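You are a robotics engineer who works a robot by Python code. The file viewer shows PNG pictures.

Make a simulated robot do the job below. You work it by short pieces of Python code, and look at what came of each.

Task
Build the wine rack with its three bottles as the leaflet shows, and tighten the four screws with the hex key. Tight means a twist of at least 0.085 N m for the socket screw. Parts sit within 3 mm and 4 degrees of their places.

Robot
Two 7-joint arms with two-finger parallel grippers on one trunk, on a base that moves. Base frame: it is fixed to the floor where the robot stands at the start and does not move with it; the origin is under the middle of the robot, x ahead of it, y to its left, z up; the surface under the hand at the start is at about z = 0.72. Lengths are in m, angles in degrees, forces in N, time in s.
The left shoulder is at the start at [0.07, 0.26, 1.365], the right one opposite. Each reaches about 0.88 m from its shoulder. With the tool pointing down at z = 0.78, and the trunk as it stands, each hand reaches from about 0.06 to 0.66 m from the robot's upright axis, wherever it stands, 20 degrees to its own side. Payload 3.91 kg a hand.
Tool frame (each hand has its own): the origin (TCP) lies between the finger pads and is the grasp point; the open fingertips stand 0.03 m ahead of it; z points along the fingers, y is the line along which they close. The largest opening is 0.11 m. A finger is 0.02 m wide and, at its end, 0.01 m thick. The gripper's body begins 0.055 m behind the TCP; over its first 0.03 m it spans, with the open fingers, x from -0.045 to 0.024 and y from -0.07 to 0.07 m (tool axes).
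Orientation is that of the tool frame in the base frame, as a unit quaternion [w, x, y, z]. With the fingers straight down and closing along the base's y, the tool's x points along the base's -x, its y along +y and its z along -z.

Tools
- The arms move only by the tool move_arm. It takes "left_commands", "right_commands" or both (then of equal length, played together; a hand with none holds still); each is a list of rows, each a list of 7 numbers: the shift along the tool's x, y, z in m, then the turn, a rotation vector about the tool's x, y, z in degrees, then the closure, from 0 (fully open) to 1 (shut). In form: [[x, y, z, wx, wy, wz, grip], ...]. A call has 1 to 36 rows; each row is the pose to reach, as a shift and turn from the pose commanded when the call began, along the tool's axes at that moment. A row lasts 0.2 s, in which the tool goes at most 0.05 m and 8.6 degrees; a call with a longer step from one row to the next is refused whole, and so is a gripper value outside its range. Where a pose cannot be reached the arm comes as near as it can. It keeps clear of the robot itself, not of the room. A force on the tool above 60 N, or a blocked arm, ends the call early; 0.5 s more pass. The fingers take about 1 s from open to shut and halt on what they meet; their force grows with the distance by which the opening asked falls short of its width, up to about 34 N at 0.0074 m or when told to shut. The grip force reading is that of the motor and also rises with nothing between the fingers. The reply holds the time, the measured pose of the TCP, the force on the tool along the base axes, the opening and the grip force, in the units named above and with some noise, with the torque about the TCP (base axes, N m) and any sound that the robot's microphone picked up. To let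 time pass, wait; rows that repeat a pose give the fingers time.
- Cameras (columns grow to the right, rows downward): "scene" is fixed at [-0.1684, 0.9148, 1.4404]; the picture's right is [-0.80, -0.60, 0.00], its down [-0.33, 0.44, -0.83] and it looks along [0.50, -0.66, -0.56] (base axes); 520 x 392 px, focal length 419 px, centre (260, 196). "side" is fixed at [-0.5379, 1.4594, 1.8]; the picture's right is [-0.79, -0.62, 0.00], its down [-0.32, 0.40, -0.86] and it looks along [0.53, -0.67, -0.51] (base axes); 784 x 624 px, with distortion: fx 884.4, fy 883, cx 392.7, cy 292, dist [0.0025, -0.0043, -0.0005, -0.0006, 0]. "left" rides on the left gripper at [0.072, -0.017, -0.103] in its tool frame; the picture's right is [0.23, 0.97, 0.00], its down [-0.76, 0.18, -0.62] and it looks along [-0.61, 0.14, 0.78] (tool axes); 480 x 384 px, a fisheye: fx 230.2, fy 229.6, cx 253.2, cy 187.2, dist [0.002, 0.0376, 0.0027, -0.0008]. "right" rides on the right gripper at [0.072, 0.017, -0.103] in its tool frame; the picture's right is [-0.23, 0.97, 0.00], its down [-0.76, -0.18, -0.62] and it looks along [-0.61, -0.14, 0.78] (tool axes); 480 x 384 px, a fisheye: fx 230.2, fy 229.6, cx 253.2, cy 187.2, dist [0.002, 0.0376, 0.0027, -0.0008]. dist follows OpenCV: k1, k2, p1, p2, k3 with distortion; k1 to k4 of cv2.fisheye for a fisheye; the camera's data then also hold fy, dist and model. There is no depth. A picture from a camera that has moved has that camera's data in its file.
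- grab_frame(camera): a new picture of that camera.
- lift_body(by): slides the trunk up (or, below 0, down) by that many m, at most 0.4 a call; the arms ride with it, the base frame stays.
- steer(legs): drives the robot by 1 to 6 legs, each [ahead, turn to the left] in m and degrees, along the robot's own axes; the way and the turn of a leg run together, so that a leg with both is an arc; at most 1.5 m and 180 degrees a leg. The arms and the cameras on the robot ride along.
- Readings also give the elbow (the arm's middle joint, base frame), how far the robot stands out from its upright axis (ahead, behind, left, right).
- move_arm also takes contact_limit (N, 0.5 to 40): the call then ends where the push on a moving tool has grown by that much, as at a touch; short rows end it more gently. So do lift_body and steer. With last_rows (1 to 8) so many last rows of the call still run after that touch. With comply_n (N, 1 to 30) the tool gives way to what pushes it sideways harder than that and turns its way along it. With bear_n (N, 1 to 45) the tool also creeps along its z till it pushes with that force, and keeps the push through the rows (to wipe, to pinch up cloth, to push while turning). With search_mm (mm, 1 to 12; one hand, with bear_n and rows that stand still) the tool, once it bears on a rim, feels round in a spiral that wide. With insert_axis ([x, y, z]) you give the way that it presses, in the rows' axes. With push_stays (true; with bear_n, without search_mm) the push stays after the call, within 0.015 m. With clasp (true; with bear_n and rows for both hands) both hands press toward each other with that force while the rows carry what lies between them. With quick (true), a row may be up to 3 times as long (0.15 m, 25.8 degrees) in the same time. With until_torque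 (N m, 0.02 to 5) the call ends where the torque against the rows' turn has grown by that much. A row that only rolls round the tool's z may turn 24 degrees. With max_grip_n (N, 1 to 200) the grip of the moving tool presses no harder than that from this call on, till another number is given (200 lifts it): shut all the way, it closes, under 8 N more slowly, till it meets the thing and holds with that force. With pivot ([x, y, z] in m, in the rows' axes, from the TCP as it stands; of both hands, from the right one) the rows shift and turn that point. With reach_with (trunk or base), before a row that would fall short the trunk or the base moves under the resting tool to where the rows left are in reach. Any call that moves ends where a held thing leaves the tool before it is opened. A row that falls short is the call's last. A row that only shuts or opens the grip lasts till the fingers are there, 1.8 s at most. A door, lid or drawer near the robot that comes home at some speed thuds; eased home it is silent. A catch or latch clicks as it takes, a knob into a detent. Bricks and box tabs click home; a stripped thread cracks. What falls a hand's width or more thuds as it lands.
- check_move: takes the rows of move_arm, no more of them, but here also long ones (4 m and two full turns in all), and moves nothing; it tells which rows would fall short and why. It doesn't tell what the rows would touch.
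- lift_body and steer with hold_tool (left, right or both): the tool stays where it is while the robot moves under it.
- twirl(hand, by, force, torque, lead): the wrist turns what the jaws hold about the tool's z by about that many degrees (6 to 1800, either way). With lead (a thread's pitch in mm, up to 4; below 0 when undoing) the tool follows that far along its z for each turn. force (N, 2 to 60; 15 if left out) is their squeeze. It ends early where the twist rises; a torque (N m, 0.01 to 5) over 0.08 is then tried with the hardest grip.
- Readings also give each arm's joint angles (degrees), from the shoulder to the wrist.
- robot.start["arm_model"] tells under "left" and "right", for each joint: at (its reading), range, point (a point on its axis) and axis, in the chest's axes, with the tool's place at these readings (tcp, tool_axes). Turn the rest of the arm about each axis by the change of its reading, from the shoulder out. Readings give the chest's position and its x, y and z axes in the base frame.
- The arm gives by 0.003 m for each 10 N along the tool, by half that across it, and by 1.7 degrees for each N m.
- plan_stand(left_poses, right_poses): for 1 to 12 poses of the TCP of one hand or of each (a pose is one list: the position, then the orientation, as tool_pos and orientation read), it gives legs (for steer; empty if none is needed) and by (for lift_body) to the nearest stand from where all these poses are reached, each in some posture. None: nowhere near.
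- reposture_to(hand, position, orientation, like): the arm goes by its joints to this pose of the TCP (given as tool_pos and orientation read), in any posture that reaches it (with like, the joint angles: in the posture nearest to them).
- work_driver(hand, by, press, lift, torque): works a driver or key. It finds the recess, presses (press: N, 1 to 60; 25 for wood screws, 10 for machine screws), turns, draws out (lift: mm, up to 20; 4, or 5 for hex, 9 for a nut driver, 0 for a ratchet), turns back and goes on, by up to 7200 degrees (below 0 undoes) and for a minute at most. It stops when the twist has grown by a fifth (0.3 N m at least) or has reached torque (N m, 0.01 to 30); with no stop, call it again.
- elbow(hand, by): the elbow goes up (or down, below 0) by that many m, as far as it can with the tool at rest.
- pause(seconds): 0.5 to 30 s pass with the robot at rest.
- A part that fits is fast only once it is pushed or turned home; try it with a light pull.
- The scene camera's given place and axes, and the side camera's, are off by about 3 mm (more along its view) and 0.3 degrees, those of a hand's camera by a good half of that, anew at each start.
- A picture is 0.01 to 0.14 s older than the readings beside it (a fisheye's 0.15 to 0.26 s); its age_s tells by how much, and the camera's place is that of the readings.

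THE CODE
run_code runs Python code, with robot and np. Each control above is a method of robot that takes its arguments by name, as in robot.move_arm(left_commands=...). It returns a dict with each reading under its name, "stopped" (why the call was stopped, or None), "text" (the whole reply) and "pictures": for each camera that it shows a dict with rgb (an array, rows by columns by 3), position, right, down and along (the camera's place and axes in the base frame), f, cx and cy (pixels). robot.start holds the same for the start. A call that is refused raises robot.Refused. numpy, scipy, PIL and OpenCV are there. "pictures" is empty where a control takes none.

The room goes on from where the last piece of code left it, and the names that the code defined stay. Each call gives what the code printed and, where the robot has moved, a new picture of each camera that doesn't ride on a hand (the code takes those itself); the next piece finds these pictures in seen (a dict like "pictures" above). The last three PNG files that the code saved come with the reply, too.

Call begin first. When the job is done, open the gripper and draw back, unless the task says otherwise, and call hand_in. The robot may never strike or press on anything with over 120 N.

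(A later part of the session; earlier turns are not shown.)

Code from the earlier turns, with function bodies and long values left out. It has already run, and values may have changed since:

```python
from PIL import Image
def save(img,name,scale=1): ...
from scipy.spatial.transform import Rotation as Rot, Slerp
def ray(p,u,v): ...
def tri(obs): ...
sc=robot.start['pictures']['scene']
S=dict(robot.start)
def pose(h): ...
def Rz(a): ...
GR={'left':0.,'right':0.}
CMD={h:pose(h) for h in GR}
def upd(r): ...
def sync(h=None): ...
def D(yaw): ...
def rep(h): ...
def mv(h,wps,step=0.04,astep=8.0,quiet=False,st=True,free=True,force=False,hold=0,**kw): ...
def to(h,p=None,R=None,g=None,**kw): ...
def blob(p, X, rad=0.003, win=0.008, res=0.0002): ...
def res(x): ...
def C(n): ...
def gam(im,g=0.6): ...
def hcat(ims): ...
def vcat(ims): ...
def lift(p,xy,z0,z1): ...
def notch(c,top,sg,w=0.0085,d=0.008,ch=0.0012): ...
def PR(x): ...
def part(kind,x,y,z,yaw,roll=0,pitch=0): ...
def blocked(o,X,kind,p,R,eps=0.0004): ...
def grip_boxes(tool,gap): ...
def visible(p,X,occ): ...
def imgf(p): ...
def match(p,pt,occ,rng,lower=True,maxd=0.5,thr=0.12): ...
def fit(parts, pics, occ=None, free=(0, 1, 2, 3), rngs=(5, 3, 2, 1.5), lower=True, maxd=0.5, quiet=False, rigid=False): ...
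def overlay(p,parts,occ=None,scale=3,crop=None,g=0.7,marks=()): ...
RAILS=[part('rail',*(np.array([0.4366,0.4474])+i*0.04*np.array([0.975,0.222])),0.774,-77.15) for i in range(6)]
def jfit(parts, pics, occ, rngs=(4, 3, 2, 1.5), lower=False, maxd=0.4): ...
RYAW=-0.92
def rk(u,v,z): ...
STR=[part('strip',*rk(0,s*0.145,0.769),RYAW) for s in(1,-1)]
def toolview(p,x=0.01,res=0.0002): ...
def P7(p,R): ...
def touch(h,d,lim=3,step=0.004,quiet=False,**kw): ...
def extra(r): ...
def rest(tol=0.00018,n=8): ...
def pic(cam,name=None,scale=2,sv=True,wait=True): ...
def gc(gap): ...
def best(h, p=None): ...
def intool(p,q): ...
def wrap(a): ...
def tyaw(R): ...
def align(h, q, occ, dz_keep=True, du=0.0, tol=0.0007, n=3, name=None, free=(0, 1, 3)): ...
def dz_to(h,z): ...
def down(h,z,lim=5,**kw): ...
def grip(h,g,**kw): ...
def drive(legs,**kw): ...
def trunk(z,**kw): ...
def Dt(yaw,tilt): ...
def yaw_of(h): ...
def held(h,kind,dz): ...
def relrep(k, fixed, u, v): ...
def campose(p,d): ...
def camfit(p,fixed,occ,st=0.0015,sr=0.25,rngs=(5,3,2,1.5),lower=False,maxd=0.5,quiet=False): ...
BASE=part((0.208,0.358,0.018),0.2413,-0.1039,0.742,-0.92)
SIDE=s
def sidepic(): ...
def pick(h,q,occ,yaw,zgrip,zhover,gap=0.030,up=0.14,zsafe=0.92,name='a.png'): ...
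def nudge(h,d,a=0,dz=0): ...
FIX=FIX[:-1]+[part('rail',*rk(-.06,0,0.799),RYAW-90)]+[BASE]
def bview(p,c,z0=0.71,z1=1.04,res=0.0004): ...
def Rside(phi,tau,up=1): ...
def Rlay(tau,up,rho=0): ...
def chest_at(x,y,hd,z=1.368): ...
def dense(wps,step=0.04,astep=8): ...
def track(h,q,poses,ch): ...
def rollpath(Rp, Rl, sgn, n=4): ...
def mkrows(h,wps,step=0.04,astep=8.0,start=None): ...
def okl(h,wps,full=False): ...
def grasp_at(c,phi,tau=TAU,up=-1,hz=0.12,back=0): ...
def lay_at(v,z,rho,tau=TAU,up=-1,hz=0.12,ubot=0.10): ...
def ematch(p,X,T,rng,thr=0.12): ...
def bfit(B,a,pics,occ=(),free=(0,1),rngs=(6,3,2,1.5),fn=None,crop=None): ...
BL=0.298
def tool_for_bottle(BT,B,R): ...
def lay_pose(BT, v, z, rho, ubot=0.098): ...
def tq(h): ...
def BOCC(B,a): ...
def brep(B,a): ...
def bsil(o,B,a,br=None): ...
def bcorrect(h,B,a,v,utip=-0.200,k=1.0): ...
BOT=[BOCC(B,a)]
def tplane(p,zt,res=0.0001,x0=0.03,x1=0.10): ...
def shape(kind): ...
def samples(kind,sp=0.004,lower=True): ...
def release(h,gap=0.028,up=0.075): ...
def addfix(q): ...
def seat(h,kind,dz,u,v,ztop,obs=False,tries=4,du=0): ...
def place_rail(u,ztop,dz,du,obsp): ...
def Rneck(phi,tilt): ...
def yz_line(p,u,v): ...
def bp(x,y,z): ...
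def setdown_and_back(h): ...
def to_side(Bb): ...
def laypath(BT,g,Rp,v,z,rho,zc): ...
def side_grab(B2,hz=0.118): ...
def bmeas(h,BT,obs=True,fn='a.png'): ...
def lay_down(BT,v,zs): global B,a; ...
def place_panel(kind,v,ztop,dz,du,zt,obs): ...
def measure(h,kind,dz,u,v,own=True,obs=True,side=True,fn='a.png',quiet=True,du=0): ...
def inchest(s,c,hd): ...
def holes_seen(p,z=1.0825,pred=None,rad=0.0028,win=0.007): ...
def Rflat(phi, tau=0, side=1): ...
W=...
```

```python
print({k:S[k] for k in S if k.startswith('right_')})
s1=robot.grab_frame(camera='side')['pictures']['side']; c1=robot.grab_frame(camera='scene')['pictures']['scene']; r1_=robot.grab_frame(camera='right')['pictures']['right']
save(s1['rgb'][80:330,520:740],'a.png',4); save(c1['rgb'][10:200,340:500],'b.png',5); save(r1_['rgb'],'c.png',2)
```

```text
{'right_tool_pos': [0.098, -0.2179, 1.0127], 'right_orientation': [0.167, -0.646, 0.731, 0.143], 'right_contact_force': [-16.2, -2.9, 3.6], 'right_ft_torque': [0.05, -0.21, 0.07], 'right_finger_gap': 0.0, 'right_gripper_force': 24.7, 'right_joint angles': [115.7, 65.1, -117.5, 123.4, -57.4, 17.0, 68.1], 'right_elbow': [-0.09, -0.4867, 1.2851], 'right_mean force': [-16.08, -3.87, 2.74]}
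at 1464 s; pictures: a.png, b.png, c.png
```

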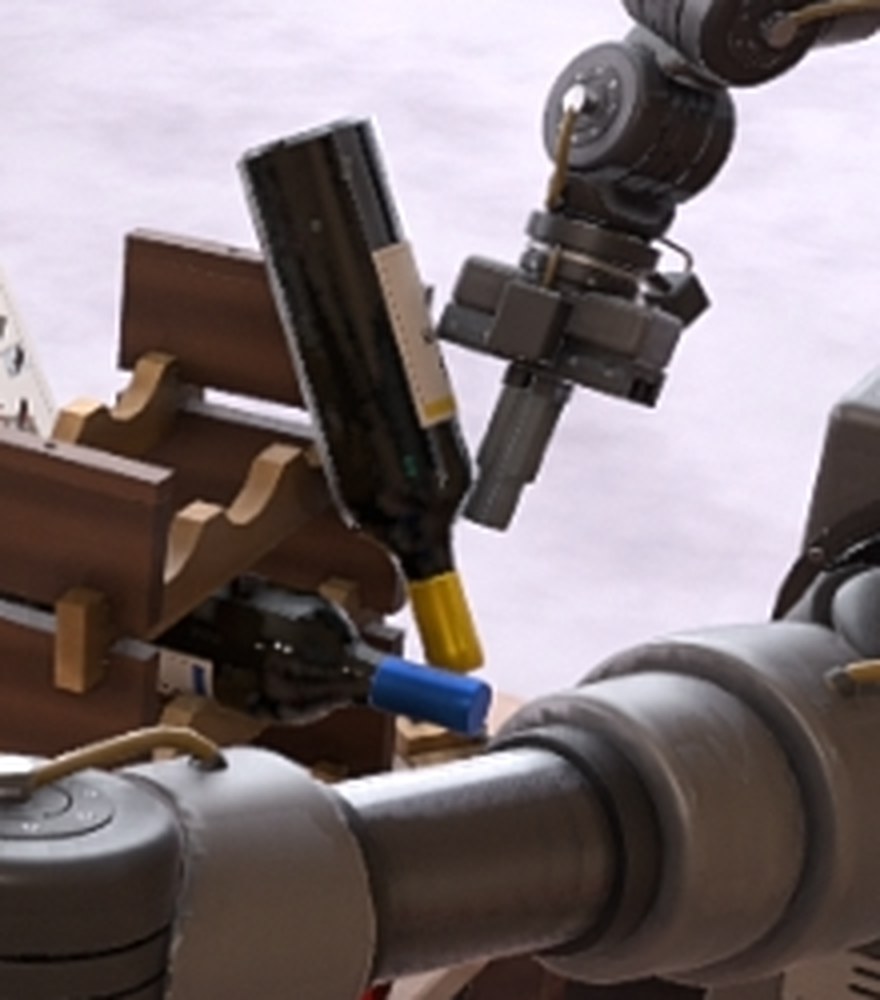

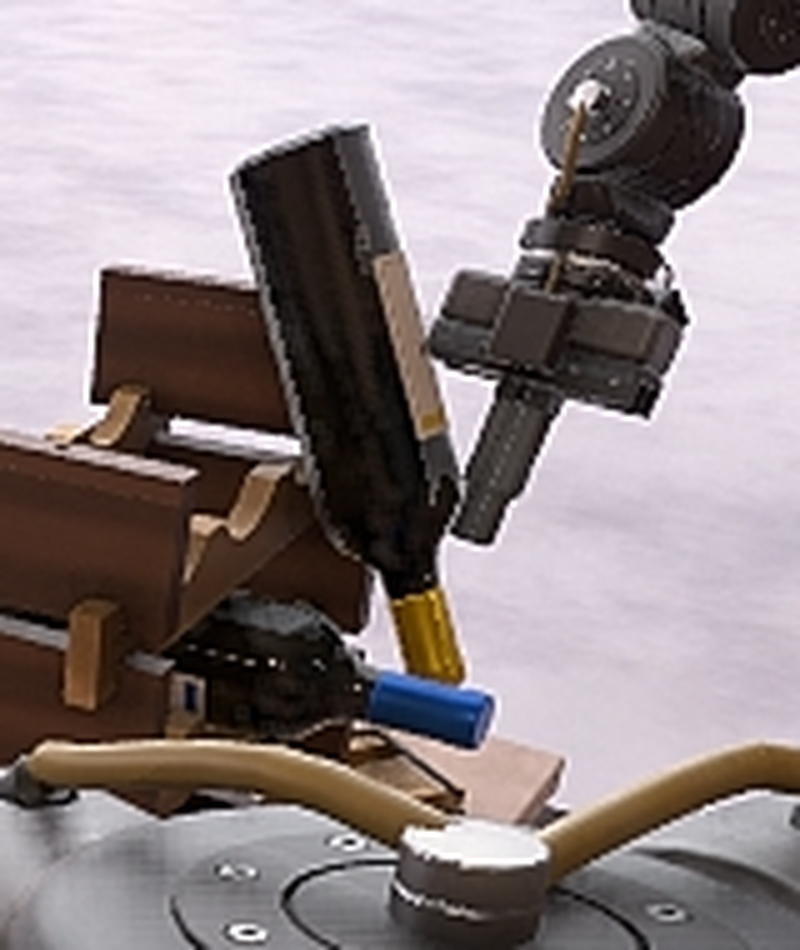

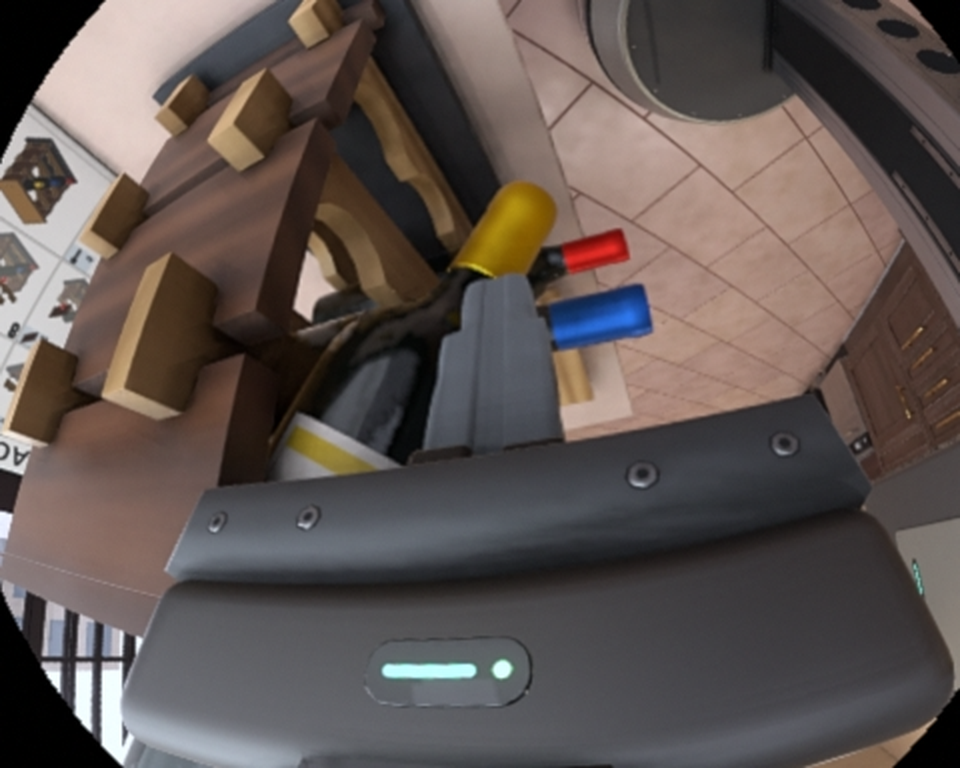

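```python
s=pic('side',wait=False); s.update({kk:SIDE[kk] for kk in('position','right','down','along')})
cs=pic('scene',wait=False); SCN=camfit(sc,[BASE]+STR+[part('rail',*q['x'][:4]) for q in RAILS],[BASE]+STR+RAILS,st=0.004,sr=0.3,maxd=3,rngs=(4,2,1.5)); cs.update({kk:SCN[kk] for kk in('position','right','down','along')})
r=pic('right',wait=False)
T,e=tri([(s,520+452/4,80+660/4),(r,522/2,195/2)]); print('tip',T,e)
Bo=tri([(s,520+305/4,80+135/4),(cs,340+298/5,10+147/5)]); print('bottom',Bo)
o,d=ray(s,520+305/4,80+135/4); Bo=o+d*(-0.192-o[1])/d[1]; print(Bo,np.linalg.norm(Bo-T))
a0=(T-Bo)/np.linalg.norm(T-Bo)
Bw,aw=bfit(T-a0*BL,a0,[s,cs,r],FIX,free=(0,1,2,3,4),rngs=(8,5,3,2),fn='a.png'); brep(Bw,aw)
t,R=pose('right'); print('finger tip',t+R[:,2]*0.03,'along',(t+R[:,2]*0.03-Bw)@aw,'radial',np.linalg.norm(np.cross(t+R[:,2]*0.03-Bw,aw)))
e=rk(-0.068,-0.0875,0.9995); print('rail edge along',(e-Bw)@aw,'radial',np.linalg.norm(np.cross(e-Bw,aw)))
print('COM',Bw+aw*0.115)
vcat([overlay(r,FIX,FIX+BOT[:2],scale=2,crop=(0,0,480,330)),overlay(s,FIX,FIX+BOT[:2],scale=4,crop=(460,100,700,280))]).save('b.png')
```

```text
cam moved mm [ 5.7  2.5 -1.3] deg [-0.04 -0.02  0.09] n 1968 med 0.15
tip [ 0.0957 -0.1851  0.9148] [3.7, 3.7]
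bottom (array([ 0.2384, -0.2217,  1.1687]), [0.17, 0.17])
[ 0.2246 -0.192   1.1797] 0.29469901085118677
bottle [ 0.237  -0.211   1.1725] [-0.4852  0.1059 -0.8679] r 0.0360 n 334 med 0.27
  rack frame: bottom u -0.0026 tip u -0.1477 | at the middle v -0.0974 z 1.0857 | yaw -11.39 pitch -60.22
finger tip [ 0.0998 -0.2052  0.9856] along 0.22939271917902418 radial 0.034067684063143595
rail edge along 0.18390521724095513 radial 0.027597783417968202
COM [ 0.1812 -0.1989  1.0726]
at 1464 s; pictures: a.png, b.png
```

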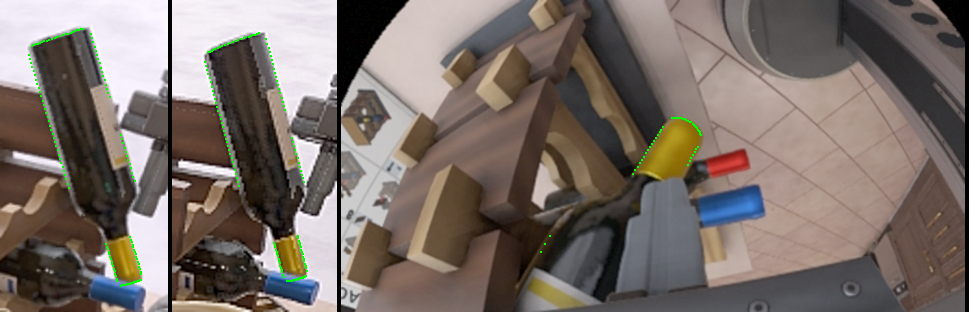

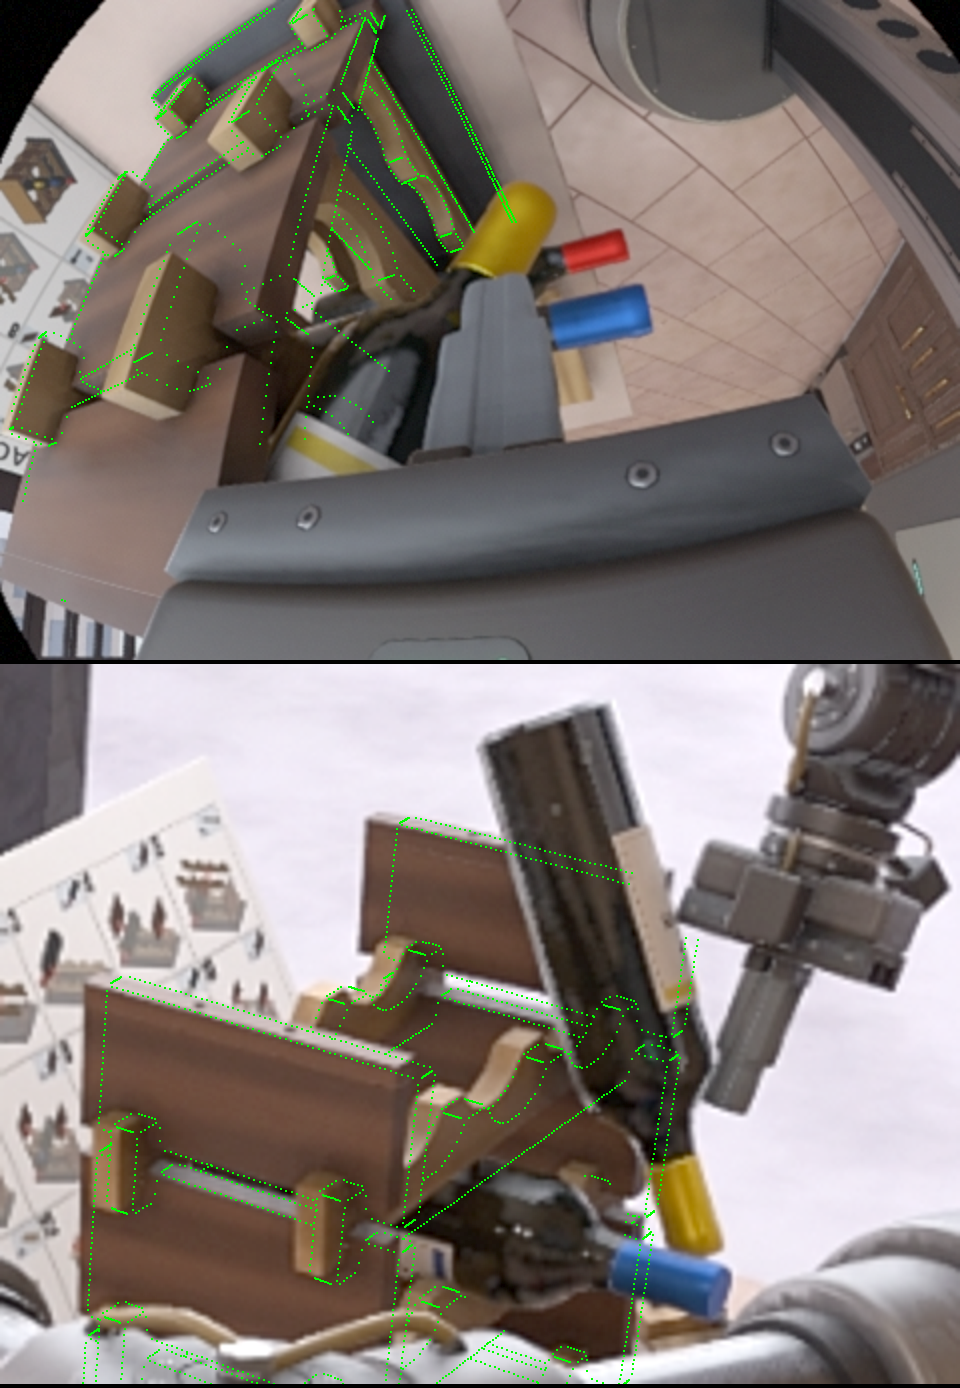

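```python
def Rgrab(a,zd,camup):
    z=np.array(zd,float); z-=a*(z@a); z/=np.linalg.norm(z); x=-a if camup else a; return np.c_[x,np.cross(z,x),z]
def gpts(t,R,gap):
    P=[]
    for (L,W,H),c,Rb in grip_boxes((t,R),gap):
        g=np.array([[x,y,z] for x in np.linspace(-L/2,L/2,5) for y in np.linspace(-W/2,W/2,7) for z in np.linspace(-H,0,5)]); P.append(c+g@Rb.T)
    return np.vstack(P)
from scipy.spatial import cKDTree
RP=gpts(*pose('right'),0.0); print(S['left_joint angles'])
for hz in(0.04,0.05):
  for zd in([0.15,-0.95,-0.25],[0.32,-0.88,-0.34]):
    for camup in(0,1):
        R=Rgrab(aw,zd,camup); G=Bw+aw*hz-R[:,2]*0.008
        Rs,roll=rollpath(CMD['left'][1],R,1 if not camup else -1)
        if not camup: Rs=[CMD['left'][1]@Rot.from_rotvec(Rot.from_matrix(CMD['left'][1].T@R).as_rotvec()*f).as_matrix() for f in(.25,.5,.75,1)]
        W=[(np.array(x),r_,0.1) for x,r_ in zip([[0.14,0.52,1.10],[0.20,0.35,1.20],[0.21,0.15,1.23],[0.2,-0.03,1.21]],Rs)]+[(G-R[:,2]*0.10,R,0.1),(G,R,0.1)]
        print(hz,zd,camup,'gap to right hand %.3f'%cKDTree(RP).query(gpts(G,R,0.099))[0].min(),okl('left',W))
```

```text
[116.2, 72.6, -123.1, 109.3, -80.0, 4.7, 47.5]
0.04 [0.15, -0.95, -0.25] 0 gap to right hand 0.019 22 rows: every row is in reach
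0.04 [0.15, -0.95, -0.25] 1 gap to right hand 0.019 32 rows: left hand would fall short: row 14, 15, 16, 17, 18, 19, 20, 21, 22, 23, 24, 25, 26, 27, 28, 29, 30, 31, 32 (row 14: joint 5, 7 at its end (1 is at the shoulder); short by 0.008 m and 2.0 degrees; anot
0.04 [0.32, -0.88, -0.34] 0 gap to right hand 0.019 22 rows: every row is in reach
0.04 [0.32, -0.88, -0.34] 1 gap to right hand 0.019 32 rows: left hand would fall short: row 14, 15, 16, 17, 18, 19, 20, 21, 22, 23, 24, 25, 26, 27, 28, 29, 30, 31, 32 (row 14: joint 5, 7 at its end (1 is at the shoulder); short by 0.029 m and 7.0 degrees; anot
0.05 [0.15, -0.95, -0.25] 0 gap to right hand 0.011 22 rows: every row is in reach
0.05 [0.15, -0.95, -0.25] 1 gap to right hand 0.011 32 rows: left hand would fall short: row 14, 15, 16, 17, 18, 19, 20, 21, 22, 23, 24, 25, 26, 27, 28, 29, 30, 31, 32 (row 14: joint 5, 7 at its end (1 is at the shoulder); short by 0.008 m and 2.0 degrees; anot
0.05 [0.32, -0.88, -0.34] 0 gap to right hand 0.011 22 rows: every row is in reach
0.05 [0.32, -0.88, -0.34] 1 gap to right hand 0.011 32 rows: left hand would fall short: row 14, 15, 16, 17, 18, 19, 20, 21, 22, 23, 24, 25, 26, 27, 28, 29, 30, 31, 32 (row 14: joint 5, 7 at its end (1 is at the shoulder); short by 0.029 m and 7.0 degrees; anot
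at 1464 s; pictures: scene, side
```

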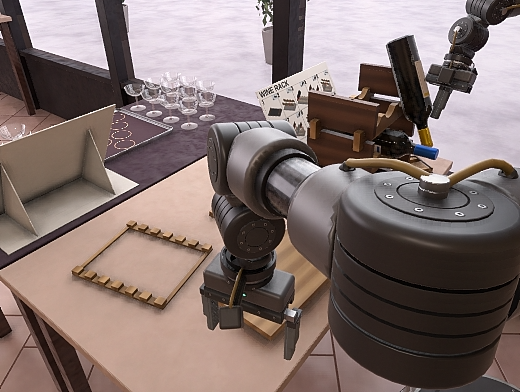

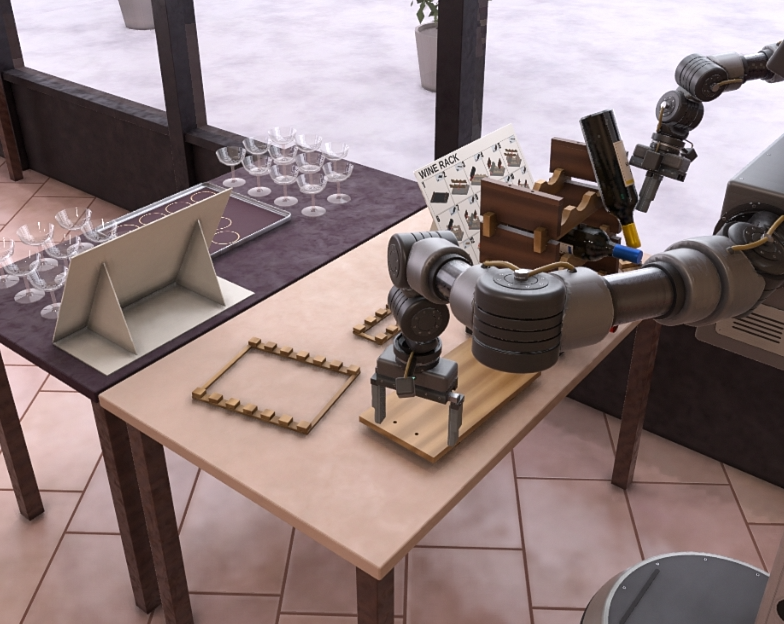

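```python
Rg=Rgrab(aw,[0.30,-0.89,-0.33],0); G=Bw+aw*0.042-Rg[:,2]*0.006
R0=CMD['left'][1]; Rs=[R0@Rot.from_rotvec(Rot.from_matrix(R0.T@Rg).as_rotvec()*f).as_matrix() for f in(.25,.5,.75,1)]
W=[(np.array(x),r_,0.1) for x,r_ in zip([[0.14,0.52,1.10],[0.20,0.35,1.20],[0.21,0.15,1.24],[0.2,-0.03,1.22]],Rs)]+[(G-Rg[:,2]*0.10,Rg,0.1)]
def wedge(): print('   right',pose('right')[0],S['right_contact_force'],'chest',S['chest position'])
mv('left',W[:2],step=0.02,astep=4,st=False,quiet=True); wedge()
mv('left',W[2:],step=0.02,astep=4,quiet=True); wedge(); rep('left')
l=pic('left',wait=False); s=pic('side',wait=False); s.update({kk:SIDE[kk] for kk in('position','right','down','along')}); r=pic('right',wait=False)
Bw,aw=bfit(Bw,aw,[l,s,r],[],free=(0,1,2,3,4),rngs=(6,4,3,2),fn='a.png')
t,R=l['tool']; print('grip point in tool',R.T@(Bw+aw*0.042-t),R.T@aw)
```

```text
right [ 0.0985 -0.2183  1.0116] [-14.8, -3.8, -0.4] chest [-0.3335, 0.1021, 1.2191]
   right [ 0.0992 -0.2191  1.009 ] [-12.9, -2.2, -3.4] chest [-0.3328, 0.1019, 1.2213]
l [ 0.1867 -0.1134  1.1626] rpy [-53.7  -60.08 -12.66] F [-0.1, -0.5, -0.8] T [-0.02, -0.01, -0.03] gap 0.0991 gf 0.0 q [94, 5, -91, 100, -19, -22, 127] 
bottle [ 0.235  -0.211   1.1706] [-0.475   0.1116 -0.8729] r 0.0360 n 223 med 0.26
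grip point in tool [ 0.0017 -0.0048  0.099 ] [0.9999 0.0108 0.0018]
at 1476 s; pictures: scene, side, a.png
```

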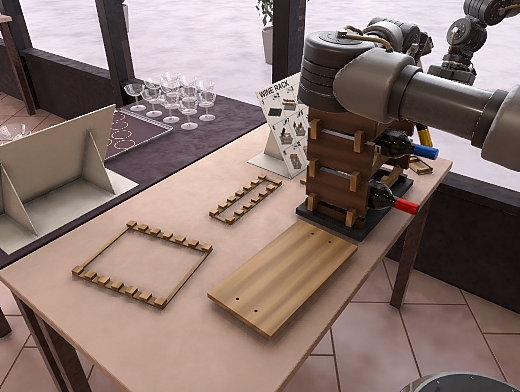

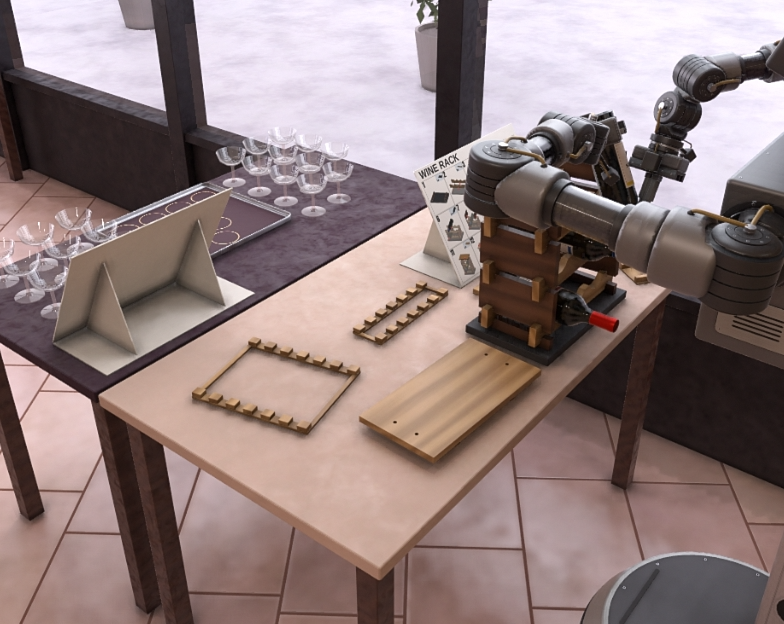

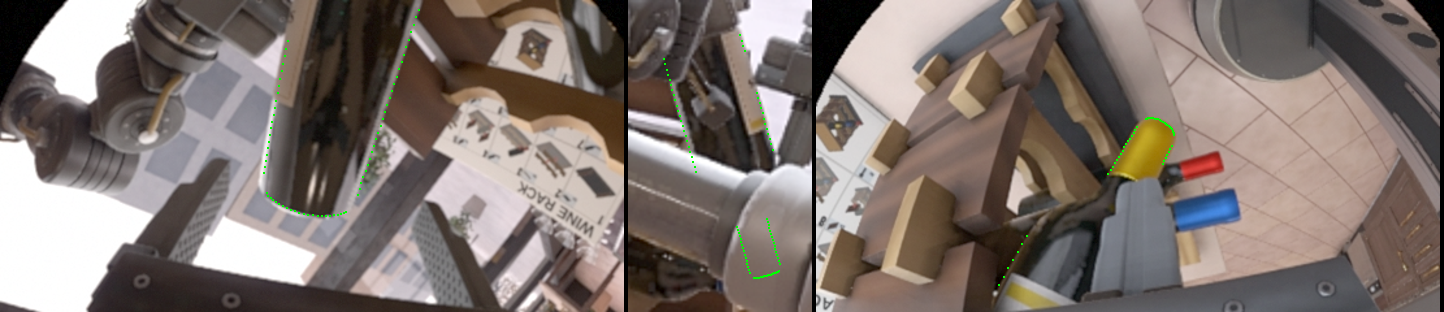

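```python
t,R=CMD['left']; Rm=pose('left')[1]
mv('left',[(t+Rm@[0.002,-0.0053,0.02],R,0.08),(t+Rm@[0.002,-0.0053,0.094],R,0.08)],step=0.005,contact_limit=3,free=False,st=False); wedge()
if not S['stopped']:
    r_=upd(robot.move_arm(left_commands=[[0,0,0,0,0,0,gc(0.082)],[0,0,0,0,0,0,1],[0,0,0,0,0,0,1]])); GR['left']=1; upd(robot.pause(seconds=0.5)); rep('left'); wedge()
l=pic('left','a',scale=1.3,wait=False); r=pic('right','b',scale=1.3,wait=False)
```

```text
l [ 0.2121 -0.1988  1.1365] rpy [-54.1  -59.99 -12.18] F [0.5, 0.5, 0.9] T [0.01, 0.02, 0.01] gap 0.1008 gf 0.0 q [91, -8, -93, 80, -15, -17, 122] 
   right [ 0.0987 -0.2192  1.0094] [-11.9, -3.3, -5.2] chest [-0.3319, 0.1023, 1.222]
l [ 0.2119 -0.1983  1.1364] rpy [-54.21 -59.95 -12.  ] F [-1.8, -2.5, 1.3] T [-0.06, 0.14, 0.06] gap 0.0738 gf 34.4 q [91, -8, -93, 80, -15, -17, 122] 
   right [ 0.0984 -0.2189  1.0098] [-12.4, -0.9, -3.5] chest [-0.3324, 0.1025, 1.222]
at 1482 s; pictures: scene, side, a.png, b.png
```

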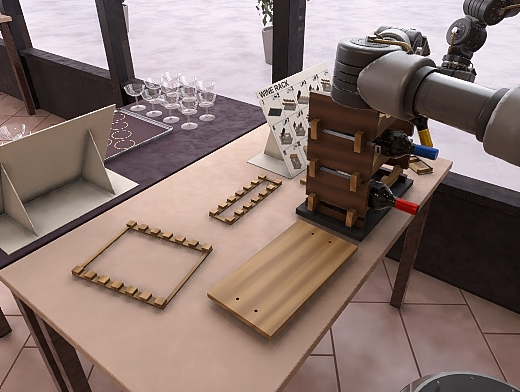

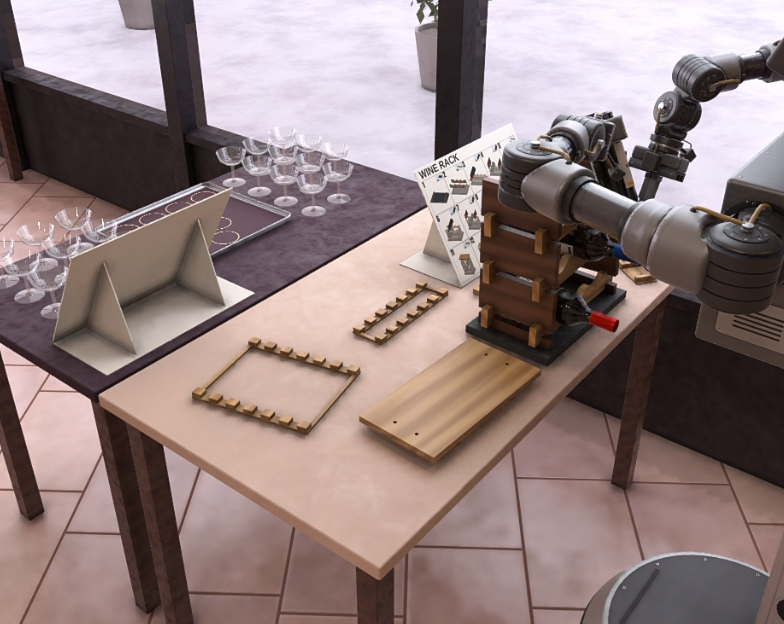

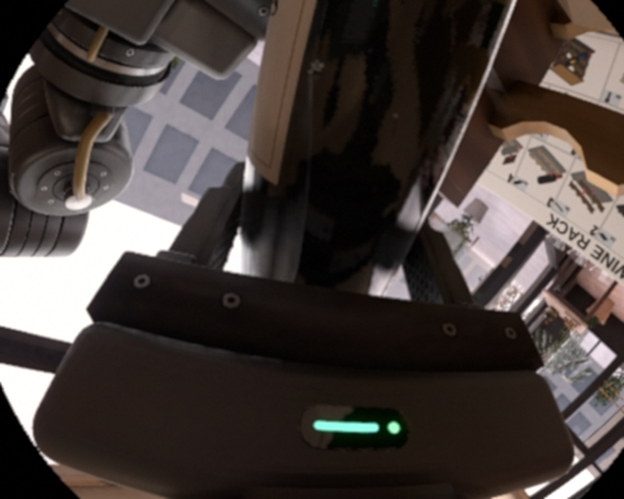

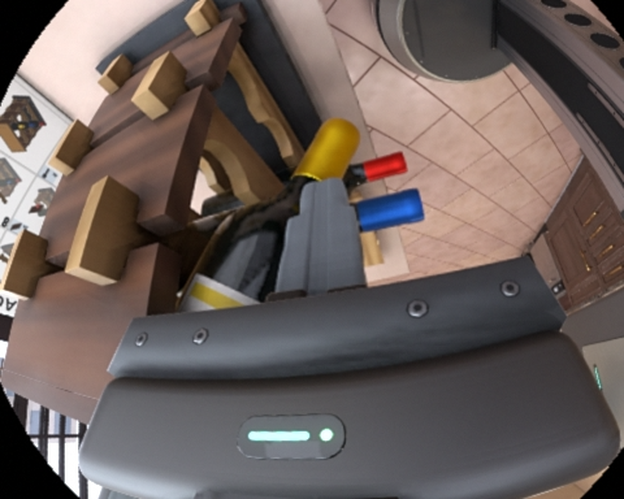

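```python
def both(dl,dr,n=5,**kw):
    rows={}
    for h,d in(('left',dl),('right',dr)):
        R=CMD[h][1]; rows[h+'_commands']=[[float(x) for x in list(R.T@np.array(d,float)*i/n)+[0,0,0,GR[h]]] for i in range(1,n+1)]
    r=upd(robot.move_arm(**rows,**kw)); st=r['stopped']; ex=extra(r)
    for h,d in(('left',dl),('right',dr)): CMD[h]=(CMD[h][0]+np.array(d),CMD[h][1])
    upd(robot.pause(seconds=0.6))
    if st or ex: print(st,ex); sync()
    print('L',pose('left')[0],S['left_contact_force'],S['left_ft_torque'],S['left_finger_gap'],'R',pose('right')[0],S['right_contact_force'])
for i in range(4):
    d=[-0.0045,0,-0.0018]; both(d,d,n=6)
r=pic('right',wait=False); s=pic('side',wait=False); s.update({kk:SIDE[kk] for kk in('position','right','down','along')})
hcat([overlay(r,FIX,FIX+BOT[:2],scale=1.6,crop=(0,0,400,330)),overlay(s,FIX,FIX+BOT[:2],scale=2.6,crop=(460,160,680,363))]).save('b.png')
```

```text
L [ 0.2082 -0.1988  1.1346] [-2.5, 0.0, 1.5] [-0.08, 0.1, 0.1] 0.0738 R [ 0.0956 -0.2187  1.007 ] [-10.0, -0.9, -2.9]
L [ 0.2029 -0.1977  1.1328] [2.5, 0.1, 0.6] [0.04, -0.24, 0.11] 0.0738 R [ 0.0918 -0.2169  1.0036] [-9.6, -0.4, -4.8]
L [ 0.1994 -0.1986  1.1298] [1.9, -0.6, -0.6] [0.0, -0.22, 0.02] 0.0738 R [ 0.0885 -0.2192  1.0019] [-7.6, -1.1, -5.5]
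L [ 0.1954 -0.1994  1.1294] [4.0, 1.5, -0.3] [0.1, -0.45, -0.12] 0.0738 R [ 0.0863 -0.2179  1.0004] [-5.2, -1.1, -6.4]
at 1492 s; pictures: scene, side, b.png
```

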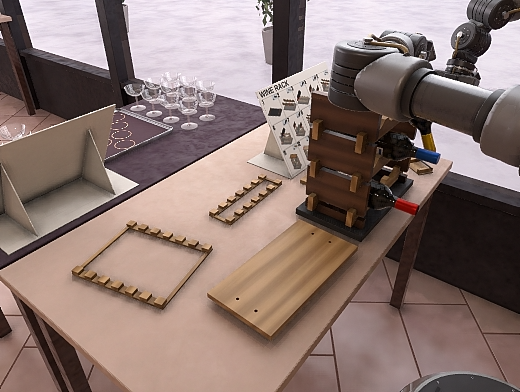

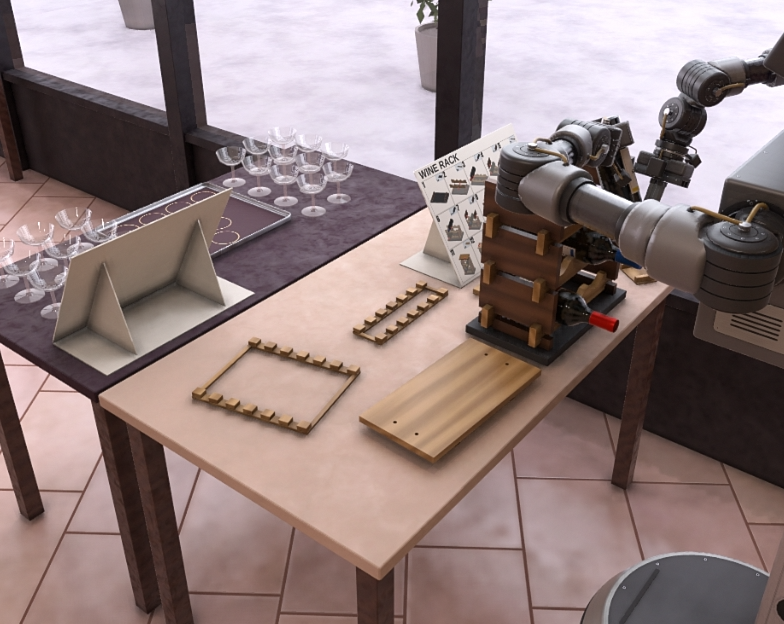

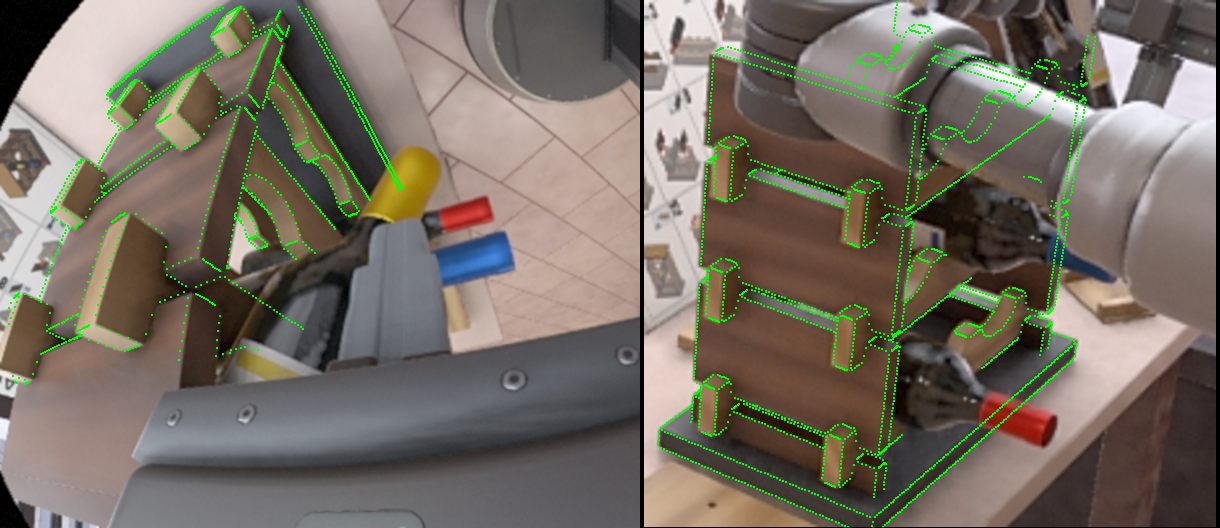

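```python
l0=pic('left',wait=False)
both([0.001,0,0.004],[-0.002,0,0],n=6)
both([0.001,0,0.004],[-0.004,0,0],n=6)
both([0,0,0.002],[-0.008,0,0],n=6)
l=pic('left',wait=False); r=pic('right',wait=False)
hcat([gam(Image.fromarray(q['rgb'][:250])) for q in(l0,l,r)]).save('a.png')
```

```text
L [ 0.1958 -0.199   1.131 ] [2.2, 1.2, -3.4] [0.19, -0.43, -0.18] 0.0738 R [ 0.0857 -0.2168  1.0023] [-1.4, -2.7, -2.5]
L [ 0.1963 -0.1972  1.1366] [0.3, 0.7, -6.5] [0.05, -0.42, -0.03] 0.0738 R [ 0.0825 -0.2158  1.0051] [0.3, -1.6, 0.8]
L [ 0.1969 -0.1983  1.1378] [-0.1, -0.3, -5.3] [0.02, -0.3, 0.01] 0.0738 R [ 0.0749 -0.2153  1.0044] [-0.3, -0.5, 0.2]
at 1500 s; pictures: scene, side, a.png
```

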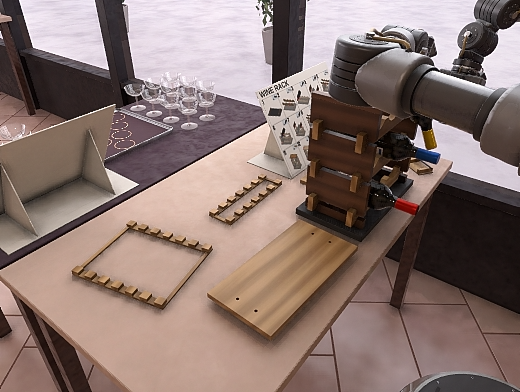

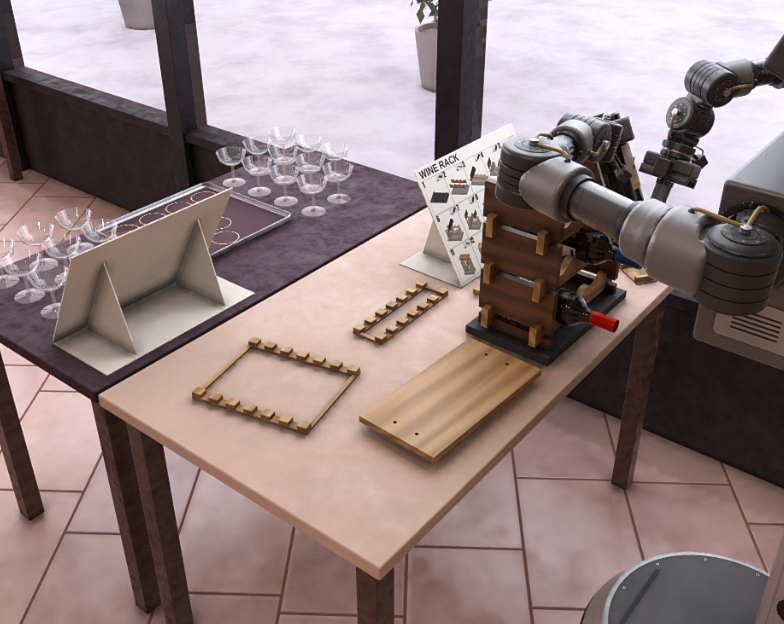

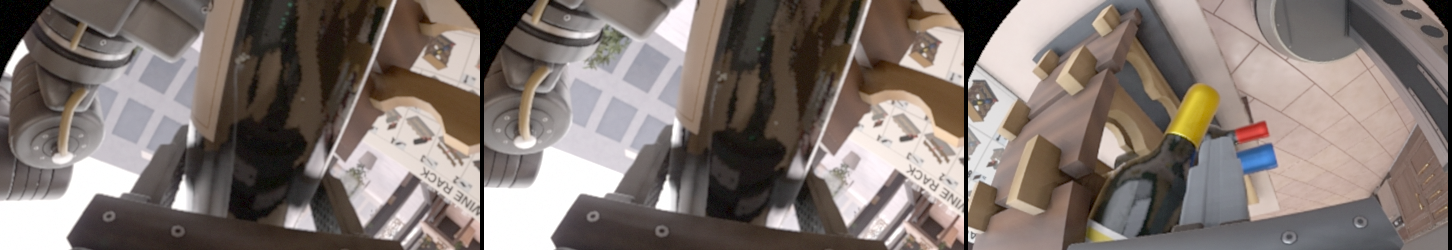

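```python
sync('right')
mv('right',[(CMD['right'][0]+[-0.03,-0.015,0.02],CMD['right'][1])],step=0.01,contact_limit=4)
mv('left',[(CMD['left'][0]+[0,0,0.02],CMD['left'][1])],step=0.003,free=False)
l=pic('left',wait=False); 
trunk(1.33); rep('left'); rep('right')
l2=pic('left'); r=pic('right',wait=False)
hcat([gam(Image.fromarray(q['rgb'][:250])) for q in(l,l2,r)]).save('a.png')
```

```text
r [ 0.0427 -0.2325  1.0226] rpy [ -0.18 -25.23  82.64] F [0.7, -0.3, 0.0] T [-0.01, -0.03, -0.02] gap 0.0 gf 24.4 q [119, 74, -114, 134, -64, 18, 71] 
l [ 0.197  -0.1978  1.1587] rpy [-53.78 -60.14 -12.63] F [0.8, 0.0, -12.4] T [0.02, -0.41, 0.01] gap 0.0738 gf 34.1 q [94, -8, -92, 84, -18, -19, 126] 
chest [-0.3301, 0.1033, 1.3311] None []
l [ 0.1964 -0.1974  1.2705] rpy [-53.92 -60.19 -12.37] F [-0.7, -0.3, -12.4] T [0.04, -0.37, 0.04] gap 0.0738 gf 33.9 q [94, -8, -92, 84, -18, -19, 126] 
r [ 0.0432 -0.2329  1.1357] rpy [ -0.23 -25.31  82.49] F [-0.3, 1.0, -0.5] T [0.01, -0.04, 0.0] gap 0.0 gf 24.3 q [121, 74, -116, 134, -63, 18, 71]
at 1510 s; pictures: scene, side, a.png
```

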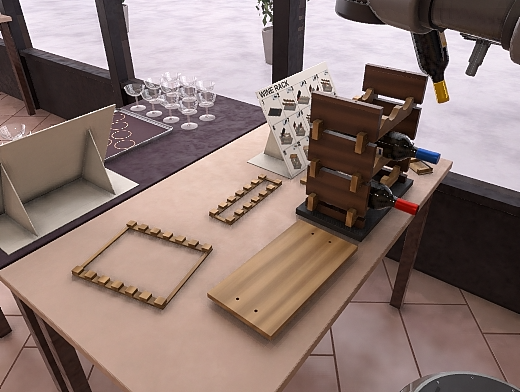

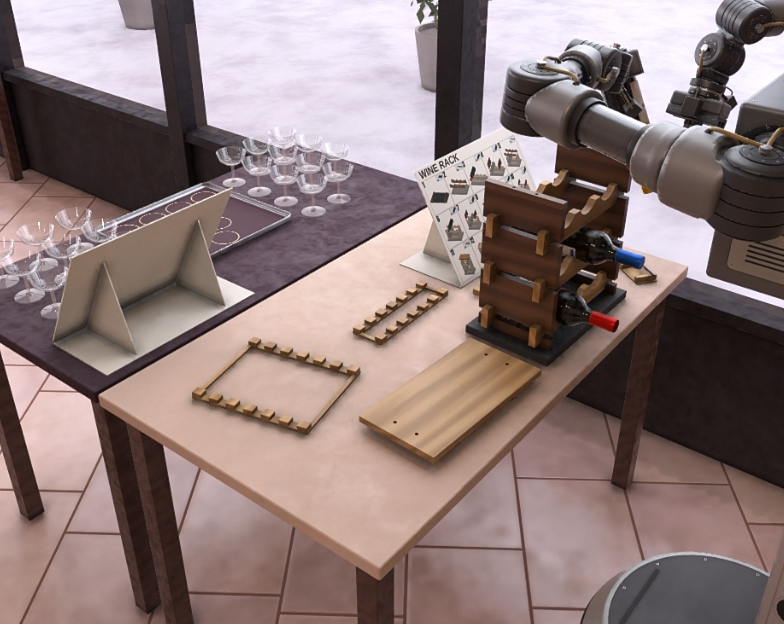

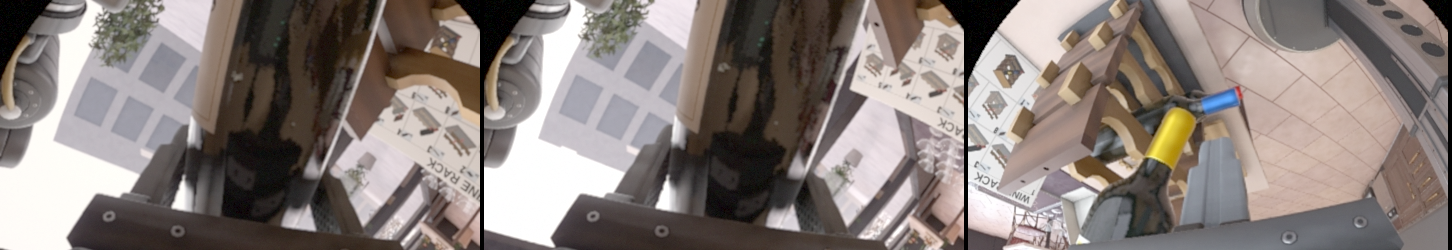

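```python
trunk(1.36)
t,R=pose('left'); B0=t+R[:,2]*0.006-R[:,0]*0.042; a0=R[:,0]
l=pic('left'); r=pic('right',wait=False); cs=pic('scene',wait=False); cs.update({kk:SCN[kk] for kk in('position','right','down','along')})
Bh,ah=bfit(B0,a0,[l,r,cs],[],free=(0,1,2,3,4),rngs=(8,5,3,2),fn='a.png'); print(B0,a0)
def Rstd(a,zd,tau=10):
    z=np.array(zd,float); z-=a*(z@a); z/=np.linalg.norm(z); c,s_=np.cos(np.radians(tau)),np.sin(np.radians(tau)); zt=z*c-a*s_; xt=-a*c-z*s_; return np.c_[xt,np.cross(zt,xt),zt]
LP=np.vstack([gpts(*pose('left'),0.074),l['position']+0.025*np.array([[i,j,k] for i in(-1,0,1) for j in(-1,0,1) for k in(-1,0,1)])])
for zd in([0.2,0.97,0],[0.45,0.88,-0.1]):
    Rh=Rstd(ah,zd); Gh=Bh+ah*0.120-Rh[:,2]*0.006; Rs,roll=rollpath(CMD['right'][1],Rh,-1)
    W=[(CMD['right'][0]+[0,-0.08,0.02],CMD['right'][1],1)]+[(np.array(x),r_,1) for x,r_ in zip([[0.06,-0.36,1.20],[0.09,-0.37,1.22],[0.11,-0.36,1.23],[0.12,-0.34,1.23]],Rs)]+[(Gh-Rh[:,2]*0.10,Rh,0.08),(Gh,Rh,0.08)]
    print(roll,Gh,'gap %.3f'%cKDTree(LP).query(gpts(Gh,Rh,0.1))[0].min(),okl('right',W))
```

```text
chest [-0.3289, 0.1028, 1.3599] None []
bottle [ 0.218  -0.2112  1.3384] [-0.4656  0.1516 -0.8719] r 0.0360 n 165 med 0.50
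[ 0.2192 -0.2075  1.3338] [-0.4872  0.1055 -0.8669]
-143.9491705263603 [ 0.1603 -0.1986  1.2325] gap 0.024 26 rows: every row is in reach
-135.70861544356765 [ 0.1589 -0.1981  1.2334] gap 0.013 26 rows: every row is in reach
at 1513 s; pictures: scene, side, a.png
```

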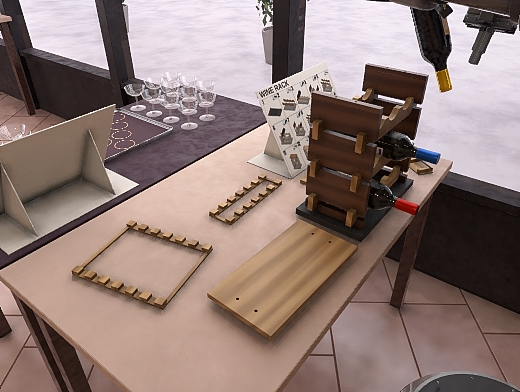

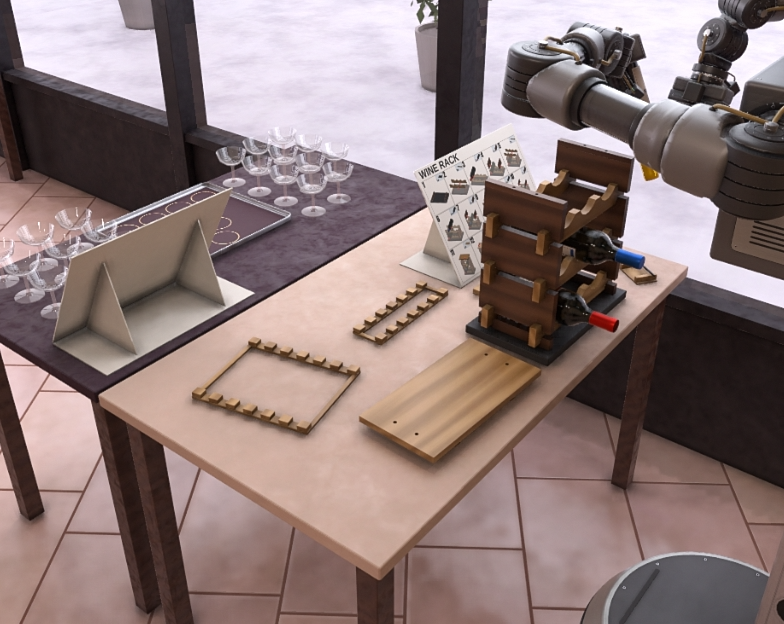

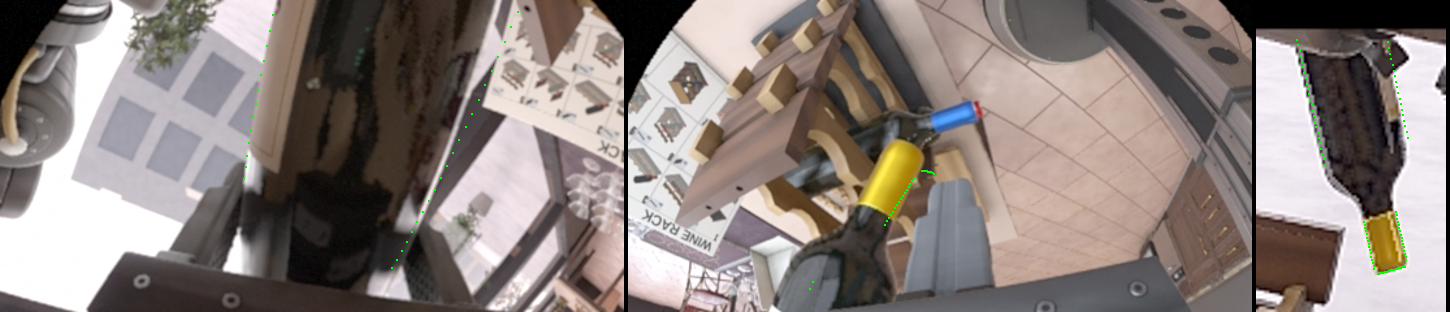

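```python
ah=(a0+ah)/np.linalg.norm(a0+ah); Bh=B0
Rh=Rstd(ah,[0.2,0.97,0]); Gh=Bh+ah*0.120-Rh[:,2]*0.006; Rs,roll=rollpath(CMD['right'][1],Rh,-1)
W=[(CMD['right'][0]+[0,-0.08,0.02],CMD['right'][1],1)]+[(np.array(x),r_,1) for x,r_ in zip([[0.06,-0.36,1.20],[0.09,-0.37,1.22],[0.11,-0.36,1.23],[0.12,-0.34,1.23]],Rs)]+[(Gh-Rh[:,2]*0.10,Rh,1)]
mv('right',W,step=0.03,astep=6); grip('right',gc(0.10)); print(S['right_elbow']); rep('left')
l=pic('left'); r=pic('right','b',scale=1.5,wait=False); cs=pic('scene',wait=False); cs.update({kk:SCN[kk] for kk in('position','right','down','along')})
Bh,ah=bfit(Bh,ah,[r,cs,l],[],free=(0,1,2,3,4),rngs=(8,5,3,2),fn='a.png')
t,R=r['tool']; print(R.T@(Bh+ah*0.12-t),R.T@ah)
```

```text
r [ 0.1345 -0.2903  1.2115] rpy [-109.36   58.27  146.13] F [-1.1, 0.2, -1.0] T [0.0, -0.03, -0.01] gap 0.0 gf 24.4 q [83, 78, -126, 97, 52, 56, -56] 
r [ 0.1326 -0.2919  1.2107] rpy [-109.11   58.32  146.26] F [0.4, -0.2, -0.6] T [0.01, 0.01, 0.02] gap 0.1 gf 0.0 q [83, 78, -126, 97, 52, 57, -56] 
[-0.1642, -0.5216, 1.3265]
l [ 0.1969 -0.1978  1.2992] rpy [-53.81 -60.05 -12.48] F [-0.4, 0.3, -11.6] T [0.04, -0.38, 0.0] gap 0.0738 gf 34.1 q [95, -8, -92, 84, -18, -19, 126] 
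bottle [ 0.2203 -0.2073  1.3373] [-0.4598  0.076  -0.8847] r 0.0360 n 203 med 0.42
[0.0043 0.0005 0.1009] [-0.9757  0.0361 -0.2159]
at 1524 s; pictures: scene, side, b.png, a.png
```

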